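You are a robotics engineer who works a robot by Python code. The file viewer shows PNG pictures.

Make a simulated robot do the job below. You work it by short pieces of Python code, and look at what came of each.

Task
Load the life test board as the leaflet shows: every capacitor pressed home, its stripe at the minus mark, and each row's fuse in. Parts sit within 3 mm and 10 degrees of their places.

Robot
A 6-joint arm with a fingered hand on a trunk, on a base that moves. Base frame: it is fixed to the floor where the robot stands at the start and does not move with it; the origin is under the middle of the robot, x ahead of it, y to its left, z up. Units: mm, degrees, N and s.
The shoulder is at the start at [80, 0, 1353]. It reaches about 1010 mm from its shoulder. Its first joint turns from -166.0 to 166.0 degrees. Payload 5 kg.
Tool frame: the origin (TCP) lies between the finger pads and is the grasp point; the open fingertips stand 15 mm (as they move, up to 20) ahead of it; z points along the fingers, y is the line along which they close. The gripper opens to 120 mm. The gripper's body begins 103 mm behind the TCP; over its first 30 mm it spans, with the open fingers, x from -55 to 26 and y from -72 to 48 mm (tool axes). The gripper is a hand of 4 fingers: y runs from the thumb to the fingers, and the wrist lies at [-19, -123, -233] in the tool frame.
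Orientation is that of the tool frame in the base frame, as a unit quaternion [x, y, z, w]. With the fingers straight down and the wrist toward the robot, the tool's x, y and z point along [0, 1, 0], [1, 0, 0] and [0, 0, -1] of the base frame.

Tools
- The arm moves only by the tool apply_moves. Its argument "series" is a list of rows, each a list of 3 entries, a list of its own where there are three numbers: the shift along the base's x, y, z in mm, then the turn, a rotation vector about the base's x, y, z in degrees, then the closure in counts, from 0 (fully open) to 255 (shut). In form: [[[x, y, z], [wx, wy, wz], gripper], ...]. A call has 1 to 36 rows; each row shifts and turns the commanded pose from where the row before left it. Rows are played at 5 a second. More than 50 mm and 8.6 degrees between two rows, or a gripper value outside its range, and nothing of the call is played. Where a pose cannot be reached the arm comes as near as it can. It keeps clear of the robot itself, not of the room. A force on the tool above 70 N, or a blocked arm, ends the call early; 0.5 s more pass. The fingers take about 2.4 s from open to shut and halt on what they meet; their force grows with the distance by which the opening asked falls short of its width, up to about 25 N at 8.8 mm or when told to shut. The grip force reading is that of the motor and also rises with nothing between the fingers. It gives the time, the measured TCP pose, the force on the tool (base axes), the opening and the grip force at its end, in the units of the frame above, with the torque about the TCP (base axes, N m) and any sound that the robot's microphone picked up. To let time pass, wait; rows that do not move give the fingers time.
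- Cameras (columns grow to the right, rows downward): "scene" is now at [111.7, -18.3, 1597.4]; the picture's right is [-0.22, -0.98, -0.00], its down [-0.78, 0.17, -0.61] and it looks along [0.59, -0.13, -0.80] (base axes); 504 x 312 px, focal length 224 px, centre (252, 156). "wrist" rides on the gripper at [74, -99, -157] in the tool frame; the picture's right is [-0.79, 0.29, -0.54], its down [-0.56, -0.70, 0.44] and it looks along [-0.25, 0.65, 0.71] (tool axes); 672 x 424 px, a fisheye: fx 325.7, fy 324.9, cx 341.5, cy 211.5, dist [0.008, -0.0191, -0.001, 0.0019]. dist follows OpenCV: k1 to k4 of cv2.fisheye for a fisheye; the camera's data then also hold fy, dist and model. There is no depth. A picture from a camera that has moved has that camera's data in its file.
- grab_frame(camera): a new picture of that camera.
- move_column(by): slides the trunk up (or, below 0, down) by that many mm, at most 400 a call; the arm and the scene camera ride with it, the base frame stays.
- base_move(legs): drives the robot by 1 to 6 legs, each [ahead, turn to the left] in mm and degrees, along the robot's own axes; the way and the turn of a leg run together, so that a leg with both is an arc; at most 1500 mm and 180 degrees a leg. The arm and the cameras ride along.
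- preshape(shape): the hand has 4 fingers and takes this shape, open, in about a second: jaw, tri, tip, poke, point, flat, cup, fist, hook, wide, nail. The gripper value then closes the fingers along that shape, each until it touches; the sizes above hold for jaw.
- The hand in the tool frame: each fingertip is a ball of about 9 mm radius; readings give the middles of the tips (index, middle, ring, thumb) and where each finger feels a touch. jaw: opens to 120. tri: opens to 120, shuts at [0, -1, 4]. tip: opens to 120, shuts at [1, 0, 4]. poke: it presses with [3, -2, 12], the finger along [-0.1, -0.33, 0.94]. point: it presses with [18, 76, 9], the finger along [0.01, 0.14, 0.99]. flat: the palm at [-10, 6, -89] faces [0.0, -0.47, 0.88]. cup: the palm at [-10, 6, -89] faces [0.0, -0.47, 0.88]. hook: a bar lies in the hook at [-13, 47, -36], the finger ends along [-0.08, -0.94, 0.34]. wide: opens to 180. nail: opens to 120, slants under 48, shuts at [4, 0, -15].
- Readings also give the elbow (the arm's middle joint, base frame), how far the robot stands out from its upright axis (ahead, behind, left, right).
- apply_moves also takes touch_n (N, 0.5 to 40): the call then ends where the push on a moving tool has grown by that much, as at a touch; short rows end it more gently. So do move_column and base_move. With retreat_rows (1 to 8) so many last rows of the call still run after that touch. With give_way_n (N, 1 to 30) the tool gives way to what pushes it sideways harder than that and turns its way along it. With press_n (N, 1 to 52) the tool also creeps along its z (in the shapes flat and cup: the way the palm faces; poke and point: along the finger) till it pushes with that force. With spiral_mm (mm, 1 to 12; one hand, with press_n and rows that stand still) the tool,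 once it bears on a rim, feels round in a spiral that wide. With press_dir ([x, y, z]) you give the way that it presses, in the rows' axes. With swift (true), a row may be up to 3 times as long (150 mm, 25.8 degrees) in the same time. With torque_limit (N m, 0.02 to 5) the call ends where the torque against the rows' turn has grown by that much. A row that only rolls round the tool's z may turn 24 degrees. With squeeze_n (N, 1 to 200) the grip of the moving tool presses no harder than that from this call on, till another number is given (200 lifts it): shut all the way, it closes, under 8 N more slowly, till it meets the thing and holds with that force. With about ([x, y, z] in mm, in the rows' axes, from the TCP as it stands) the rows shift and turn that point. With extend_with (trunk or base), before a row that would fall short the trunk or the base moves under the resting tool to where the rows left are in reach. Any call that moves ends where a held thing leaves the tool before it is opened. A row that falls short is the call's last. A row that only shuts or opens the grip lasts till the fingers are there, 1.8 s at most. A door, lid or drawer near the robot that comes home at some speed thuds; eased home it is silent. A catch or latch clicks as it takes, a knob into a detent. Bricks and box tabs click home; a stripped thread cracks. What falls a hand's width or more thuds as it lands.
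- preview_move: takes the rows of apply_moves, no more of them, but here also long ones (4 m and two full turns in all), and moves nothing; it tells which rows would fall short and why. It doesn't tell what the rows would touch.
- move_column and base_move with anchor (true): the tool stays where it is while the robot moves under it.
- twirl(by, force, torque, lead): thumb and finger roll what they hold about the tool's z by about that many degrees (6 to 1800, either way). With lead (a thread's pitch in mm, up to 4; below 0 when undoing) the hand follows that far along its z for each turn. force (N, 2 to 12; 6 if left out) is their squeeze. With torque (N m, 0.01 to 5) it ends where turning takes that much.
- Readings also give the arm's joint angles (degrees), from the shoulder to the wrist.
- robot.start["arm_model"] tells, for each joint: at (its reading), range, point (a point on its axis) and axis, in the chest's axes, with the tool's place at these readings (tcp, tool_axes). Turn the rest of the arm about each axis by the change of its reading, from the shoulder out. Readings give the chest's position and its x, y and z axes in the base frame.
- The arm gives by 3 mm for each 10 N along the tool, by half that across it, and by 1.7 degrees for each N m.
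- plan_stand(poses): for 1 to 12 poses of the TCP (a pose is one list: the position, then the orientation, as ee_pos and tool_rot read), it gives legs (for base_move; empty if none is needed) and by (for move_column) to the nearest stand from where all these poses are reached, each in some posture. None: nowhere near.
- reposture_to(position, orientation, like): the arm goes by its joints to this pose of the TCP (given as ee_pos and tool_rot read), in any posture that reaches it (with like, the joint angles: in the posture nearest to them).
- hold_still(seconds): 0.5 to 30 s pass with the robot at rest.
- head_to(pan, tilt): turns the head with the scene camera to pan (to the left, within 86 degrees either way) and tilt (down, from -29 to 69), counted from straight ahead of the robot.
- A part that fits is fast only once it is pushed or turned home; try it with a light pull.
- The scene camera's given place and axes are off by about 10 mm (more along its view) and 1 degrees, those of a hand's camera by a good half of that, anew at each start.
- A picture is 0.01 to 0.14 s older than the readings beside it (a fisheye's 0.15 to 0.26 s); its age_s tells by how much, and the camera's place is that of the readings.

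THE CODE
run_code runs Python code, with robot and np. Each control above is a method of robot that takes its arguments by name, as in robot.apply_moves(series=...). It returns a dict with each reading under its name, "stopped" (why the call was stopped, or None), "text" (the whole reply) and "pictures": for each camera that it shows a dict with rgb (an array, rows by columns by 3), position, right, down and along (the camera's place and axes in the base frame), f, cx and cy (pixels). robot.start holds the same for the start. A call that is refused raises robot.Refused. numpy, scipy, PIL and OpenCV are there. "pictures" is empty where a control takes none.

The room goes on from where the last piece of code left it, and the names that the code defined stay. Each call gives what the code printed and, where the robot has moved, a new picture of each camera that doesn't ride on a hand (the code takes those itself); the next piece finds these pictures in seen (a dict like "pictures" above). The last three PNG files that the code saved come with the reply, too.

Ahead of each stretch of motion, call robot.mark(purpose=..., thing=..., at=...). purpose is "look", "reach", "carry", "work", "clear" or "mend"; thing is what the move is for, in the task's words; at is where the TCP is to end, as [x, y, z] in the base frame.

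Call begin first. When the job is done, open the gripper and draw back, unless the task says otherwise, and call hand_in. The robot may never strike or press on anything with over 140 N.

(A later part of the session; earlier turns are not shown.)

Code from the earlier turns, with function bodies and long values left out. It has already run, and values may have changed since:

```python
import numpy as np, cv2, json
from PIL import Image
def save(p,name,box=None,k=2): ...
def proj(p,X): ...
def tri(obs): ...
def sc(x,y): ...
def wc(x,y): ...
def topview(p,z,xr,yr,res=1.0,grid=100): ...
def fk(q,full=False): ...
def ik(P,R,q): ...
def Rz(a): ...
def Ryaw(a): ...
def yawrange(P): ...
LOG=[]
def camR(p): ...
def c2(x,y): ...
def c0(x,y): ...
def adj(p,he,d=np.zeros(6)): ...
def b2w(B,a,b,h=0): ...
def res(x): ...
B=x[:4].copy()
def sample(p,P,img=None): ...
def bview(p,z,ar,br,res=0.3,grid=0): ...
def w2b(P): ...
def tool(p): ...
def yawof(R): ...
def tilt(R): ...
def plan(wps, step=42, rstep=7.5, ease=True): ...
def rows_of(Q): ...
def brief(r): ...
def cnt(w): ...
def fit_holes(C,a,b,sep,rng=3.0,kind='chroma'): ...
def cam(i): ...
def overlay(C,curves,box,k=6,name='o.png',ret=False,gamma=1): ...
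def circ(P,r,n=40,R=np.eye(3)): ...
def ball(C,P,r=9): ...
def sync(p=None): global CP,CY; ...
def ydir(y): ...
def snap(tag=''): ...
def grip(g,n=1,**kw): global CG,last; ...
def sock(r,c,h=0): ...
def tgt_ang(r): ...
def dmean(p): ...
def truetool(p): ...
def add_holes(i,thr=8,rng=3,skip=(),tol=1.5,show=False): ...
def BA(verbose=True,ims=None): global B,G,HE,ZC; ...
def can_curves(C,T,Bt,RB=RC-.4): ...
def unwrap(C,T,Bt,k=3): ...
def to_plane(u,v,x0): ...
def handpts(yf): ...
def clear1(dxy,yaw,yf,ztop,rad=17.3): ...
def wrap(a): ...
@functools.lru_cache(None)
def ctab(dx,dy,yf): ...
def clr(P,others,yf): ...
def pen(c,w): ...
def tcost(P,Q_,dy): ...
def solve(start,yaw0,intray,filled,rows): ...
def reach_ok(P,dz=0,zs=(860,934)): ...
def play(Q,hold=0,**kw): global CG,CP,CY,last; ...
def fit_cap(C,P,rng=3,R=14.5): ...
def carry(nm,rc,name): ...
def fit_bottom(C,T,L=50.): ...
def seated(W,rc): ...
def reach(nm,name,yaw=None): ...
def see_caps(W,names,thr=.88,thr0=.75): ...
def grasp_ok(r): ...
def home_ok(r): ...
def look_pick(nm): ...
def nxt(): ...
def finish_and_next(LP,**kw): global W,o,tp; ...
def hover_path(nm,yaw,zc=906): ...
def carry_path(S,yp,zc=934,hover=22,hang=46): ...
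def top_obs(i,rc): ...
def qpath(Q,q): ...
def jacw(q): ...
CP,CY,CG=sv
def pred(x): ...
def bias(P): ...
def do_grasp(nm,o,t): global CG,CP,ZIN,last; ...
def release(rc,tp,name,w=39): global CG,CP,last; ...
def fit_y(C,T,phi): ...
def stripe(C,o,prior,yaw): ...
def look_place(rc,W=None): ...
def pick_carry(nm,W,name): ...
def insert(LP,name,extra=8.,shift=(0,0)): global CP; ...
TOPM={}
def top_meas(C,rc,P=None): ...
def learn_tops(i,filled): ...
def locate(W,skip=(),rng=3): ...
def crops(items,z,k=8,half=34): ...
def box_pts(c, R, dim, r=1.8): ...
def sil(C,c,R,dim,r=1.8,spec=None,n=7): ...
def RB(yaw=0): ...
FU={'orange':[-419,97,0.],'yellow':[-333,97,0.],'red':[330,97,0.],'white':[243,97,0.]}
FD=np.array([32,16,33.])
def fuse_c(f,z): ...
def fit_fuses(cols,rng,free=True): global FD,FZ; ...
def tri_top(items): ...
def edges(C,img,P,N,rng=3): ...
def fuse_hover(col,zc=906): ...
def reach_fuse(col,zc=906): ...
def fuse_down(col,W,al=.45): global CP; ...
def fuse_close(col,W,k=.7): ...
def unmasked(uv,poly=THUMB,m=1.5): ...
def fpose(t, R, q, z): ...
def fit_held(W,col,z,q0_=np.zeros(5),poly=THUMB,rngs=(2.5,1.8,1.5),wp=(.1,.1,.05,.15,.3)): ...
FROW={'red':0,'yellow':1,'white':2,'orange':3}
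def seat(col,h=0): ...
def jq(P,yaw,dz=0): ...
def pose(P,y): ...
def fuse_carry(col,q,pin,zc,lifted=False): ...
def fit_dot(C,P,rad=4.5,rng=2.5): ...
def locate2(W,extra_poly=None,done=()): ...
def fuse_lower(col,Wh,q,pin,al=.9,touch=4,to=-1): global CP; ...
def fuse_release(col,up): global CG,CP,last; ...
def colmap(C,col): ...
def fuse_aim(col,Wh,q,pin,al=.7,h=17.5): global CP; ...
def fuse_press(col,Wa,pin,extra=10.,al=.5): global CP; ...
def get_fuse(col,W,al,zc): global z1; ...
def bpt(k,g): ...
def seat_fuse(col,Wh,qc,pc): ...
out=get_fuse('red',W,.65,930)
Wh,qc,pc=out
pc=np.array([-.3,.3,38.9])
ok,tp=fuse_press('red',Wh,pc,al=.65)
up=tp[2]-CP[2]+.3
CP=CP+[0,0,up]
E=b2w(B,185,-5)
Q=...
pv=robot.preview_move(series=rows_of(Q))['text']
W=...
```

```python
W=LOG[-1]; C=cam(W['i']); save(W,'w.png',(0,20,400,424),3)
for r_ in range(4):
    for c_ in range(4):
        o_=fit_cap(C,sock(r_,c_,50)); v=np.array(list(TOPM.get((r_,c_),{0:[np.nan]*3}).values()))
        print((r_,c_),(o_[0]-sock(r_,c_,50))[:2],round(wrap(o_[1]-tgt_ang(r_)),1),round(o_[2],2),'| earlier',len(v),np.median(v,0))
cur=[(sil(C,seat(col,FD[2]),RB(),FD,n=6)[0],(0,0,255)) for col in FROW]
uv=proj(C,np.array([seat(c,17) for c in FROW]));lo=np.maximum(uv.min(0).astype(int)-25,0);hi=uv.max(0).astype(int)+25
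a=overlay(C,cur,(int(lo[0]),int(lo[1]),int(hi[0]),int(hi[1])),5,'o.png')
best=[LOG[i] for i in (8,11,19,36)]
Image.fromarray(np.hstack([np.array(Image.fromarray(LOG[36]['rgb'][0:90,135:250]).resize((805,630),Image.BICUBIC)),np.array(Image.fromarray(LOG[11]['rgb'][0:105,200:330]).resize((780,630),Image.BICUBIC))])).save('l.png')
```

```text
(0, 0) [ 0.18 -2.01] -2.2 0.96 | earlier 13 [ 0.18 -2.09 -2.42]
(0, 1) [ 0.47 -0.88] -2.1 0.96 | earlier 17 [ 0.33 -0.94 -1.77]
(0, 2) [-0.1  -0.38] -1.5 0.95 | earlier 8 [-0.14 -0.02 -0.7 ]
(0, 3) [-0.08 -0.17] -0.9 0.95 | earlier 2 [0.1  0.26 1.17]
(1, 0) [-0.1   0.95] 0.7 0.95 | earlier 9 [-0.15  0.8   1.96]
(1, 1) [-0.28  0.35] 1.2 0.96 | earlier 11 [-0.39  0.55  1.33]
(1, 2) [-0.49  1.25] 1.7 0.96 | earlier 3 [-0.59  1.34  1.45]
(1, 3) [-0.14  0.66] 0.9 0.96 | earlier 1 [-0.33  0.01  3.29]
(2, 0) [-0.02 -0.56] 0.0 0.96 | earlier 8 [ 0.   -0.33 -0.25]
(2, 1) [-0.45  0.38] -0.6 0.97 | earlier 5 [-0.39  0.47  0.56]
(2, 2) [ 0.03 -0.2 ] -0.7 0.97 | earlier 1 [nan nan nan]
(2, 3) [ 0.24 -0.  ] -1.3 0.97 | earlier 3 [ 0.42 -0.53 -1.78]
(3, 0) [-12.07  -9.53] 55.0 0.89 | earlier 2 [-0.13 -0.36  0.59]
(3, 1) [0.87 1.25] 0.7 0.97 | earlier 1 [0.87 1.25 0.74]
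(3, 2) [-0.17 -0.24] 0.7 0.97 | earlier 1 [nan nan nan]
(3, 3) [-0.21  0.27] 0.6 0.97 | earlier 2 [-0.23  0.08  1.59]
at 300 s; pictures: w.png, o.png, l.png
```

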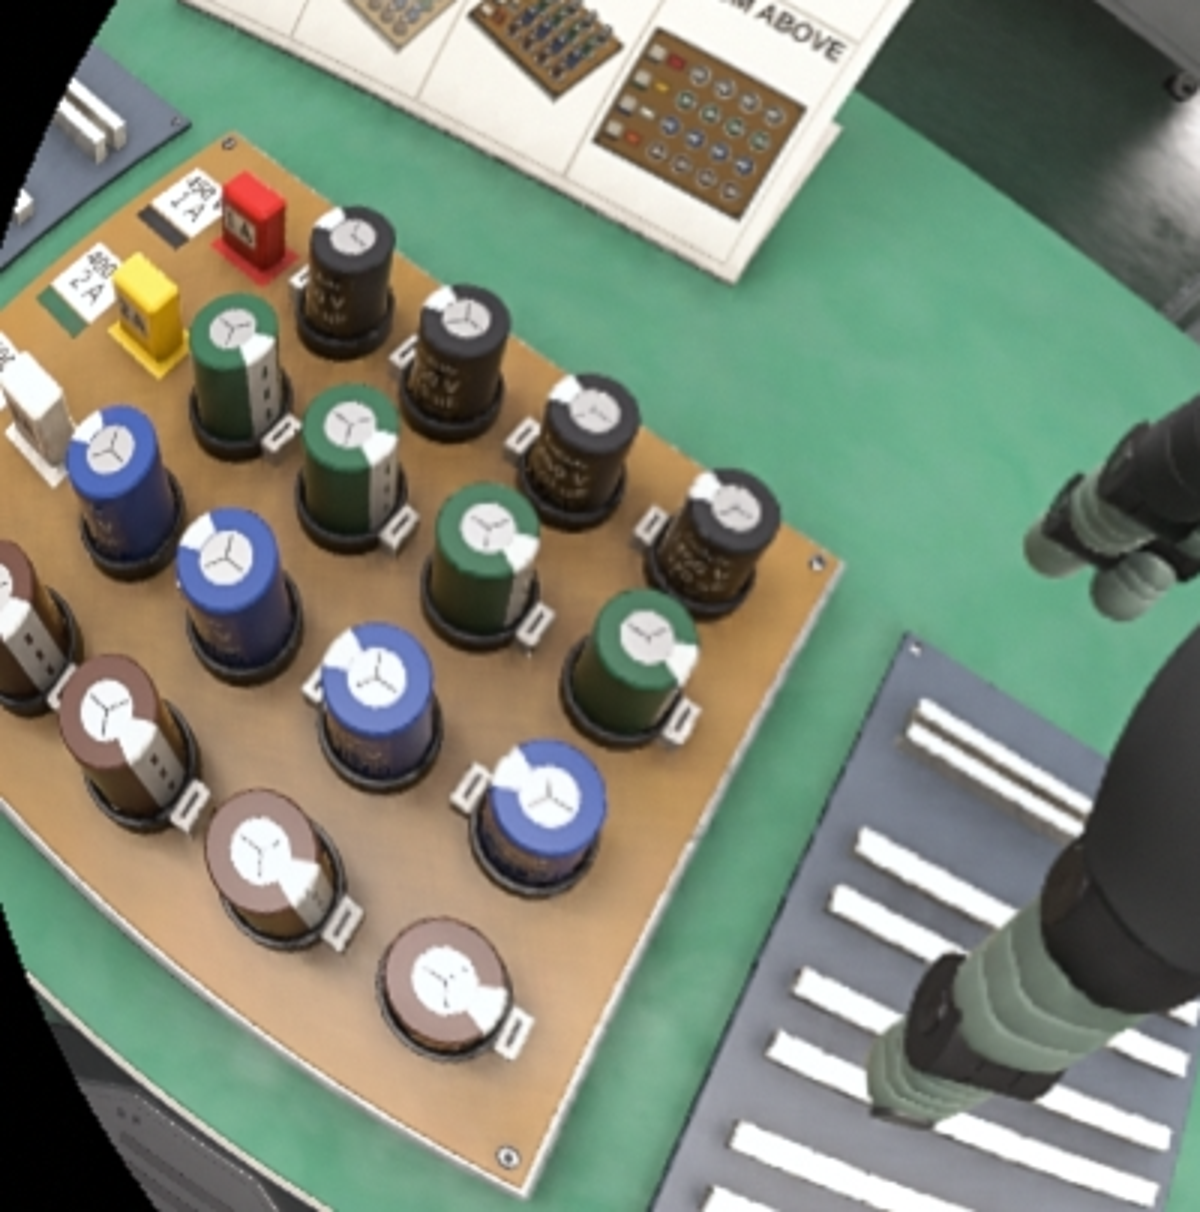

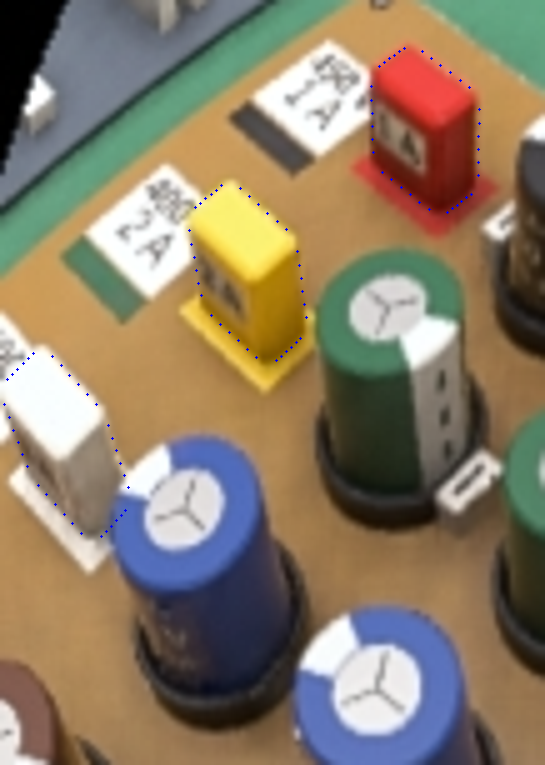

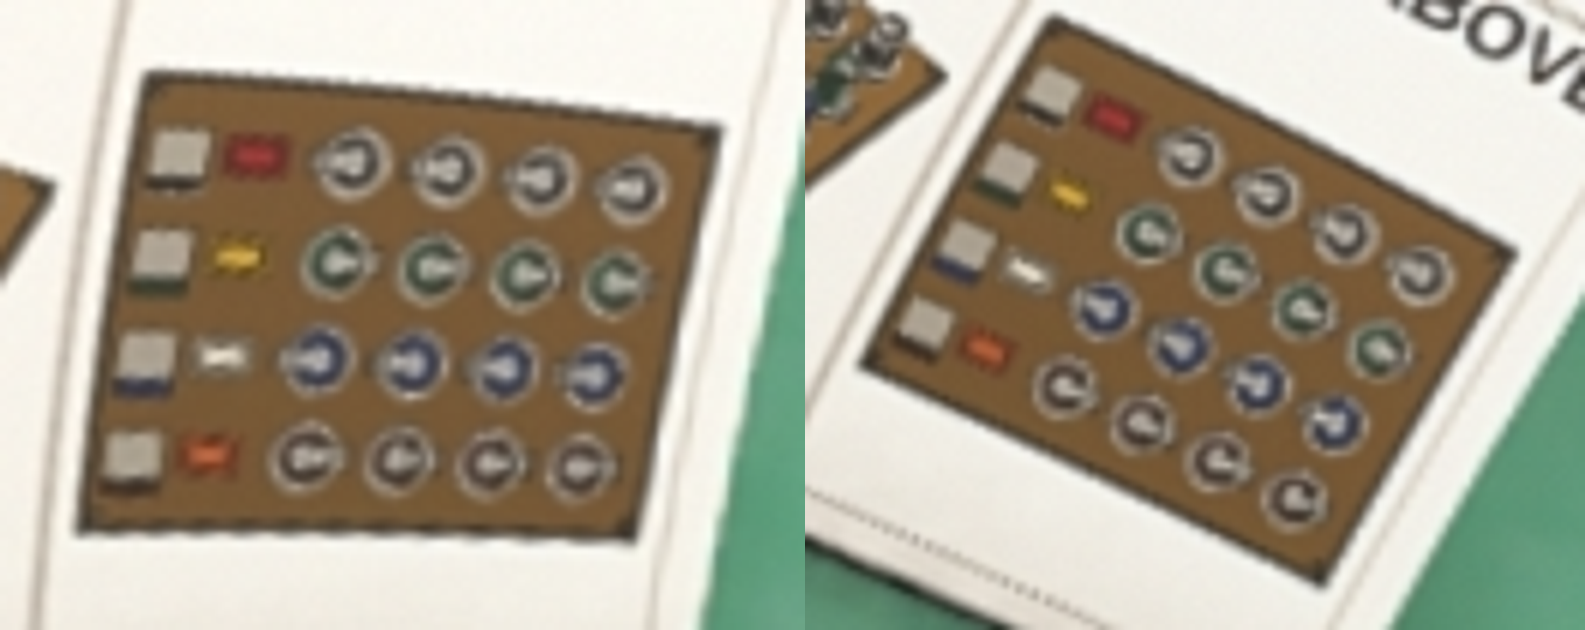

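Request:
hand_in()

```text
Handed in.
```

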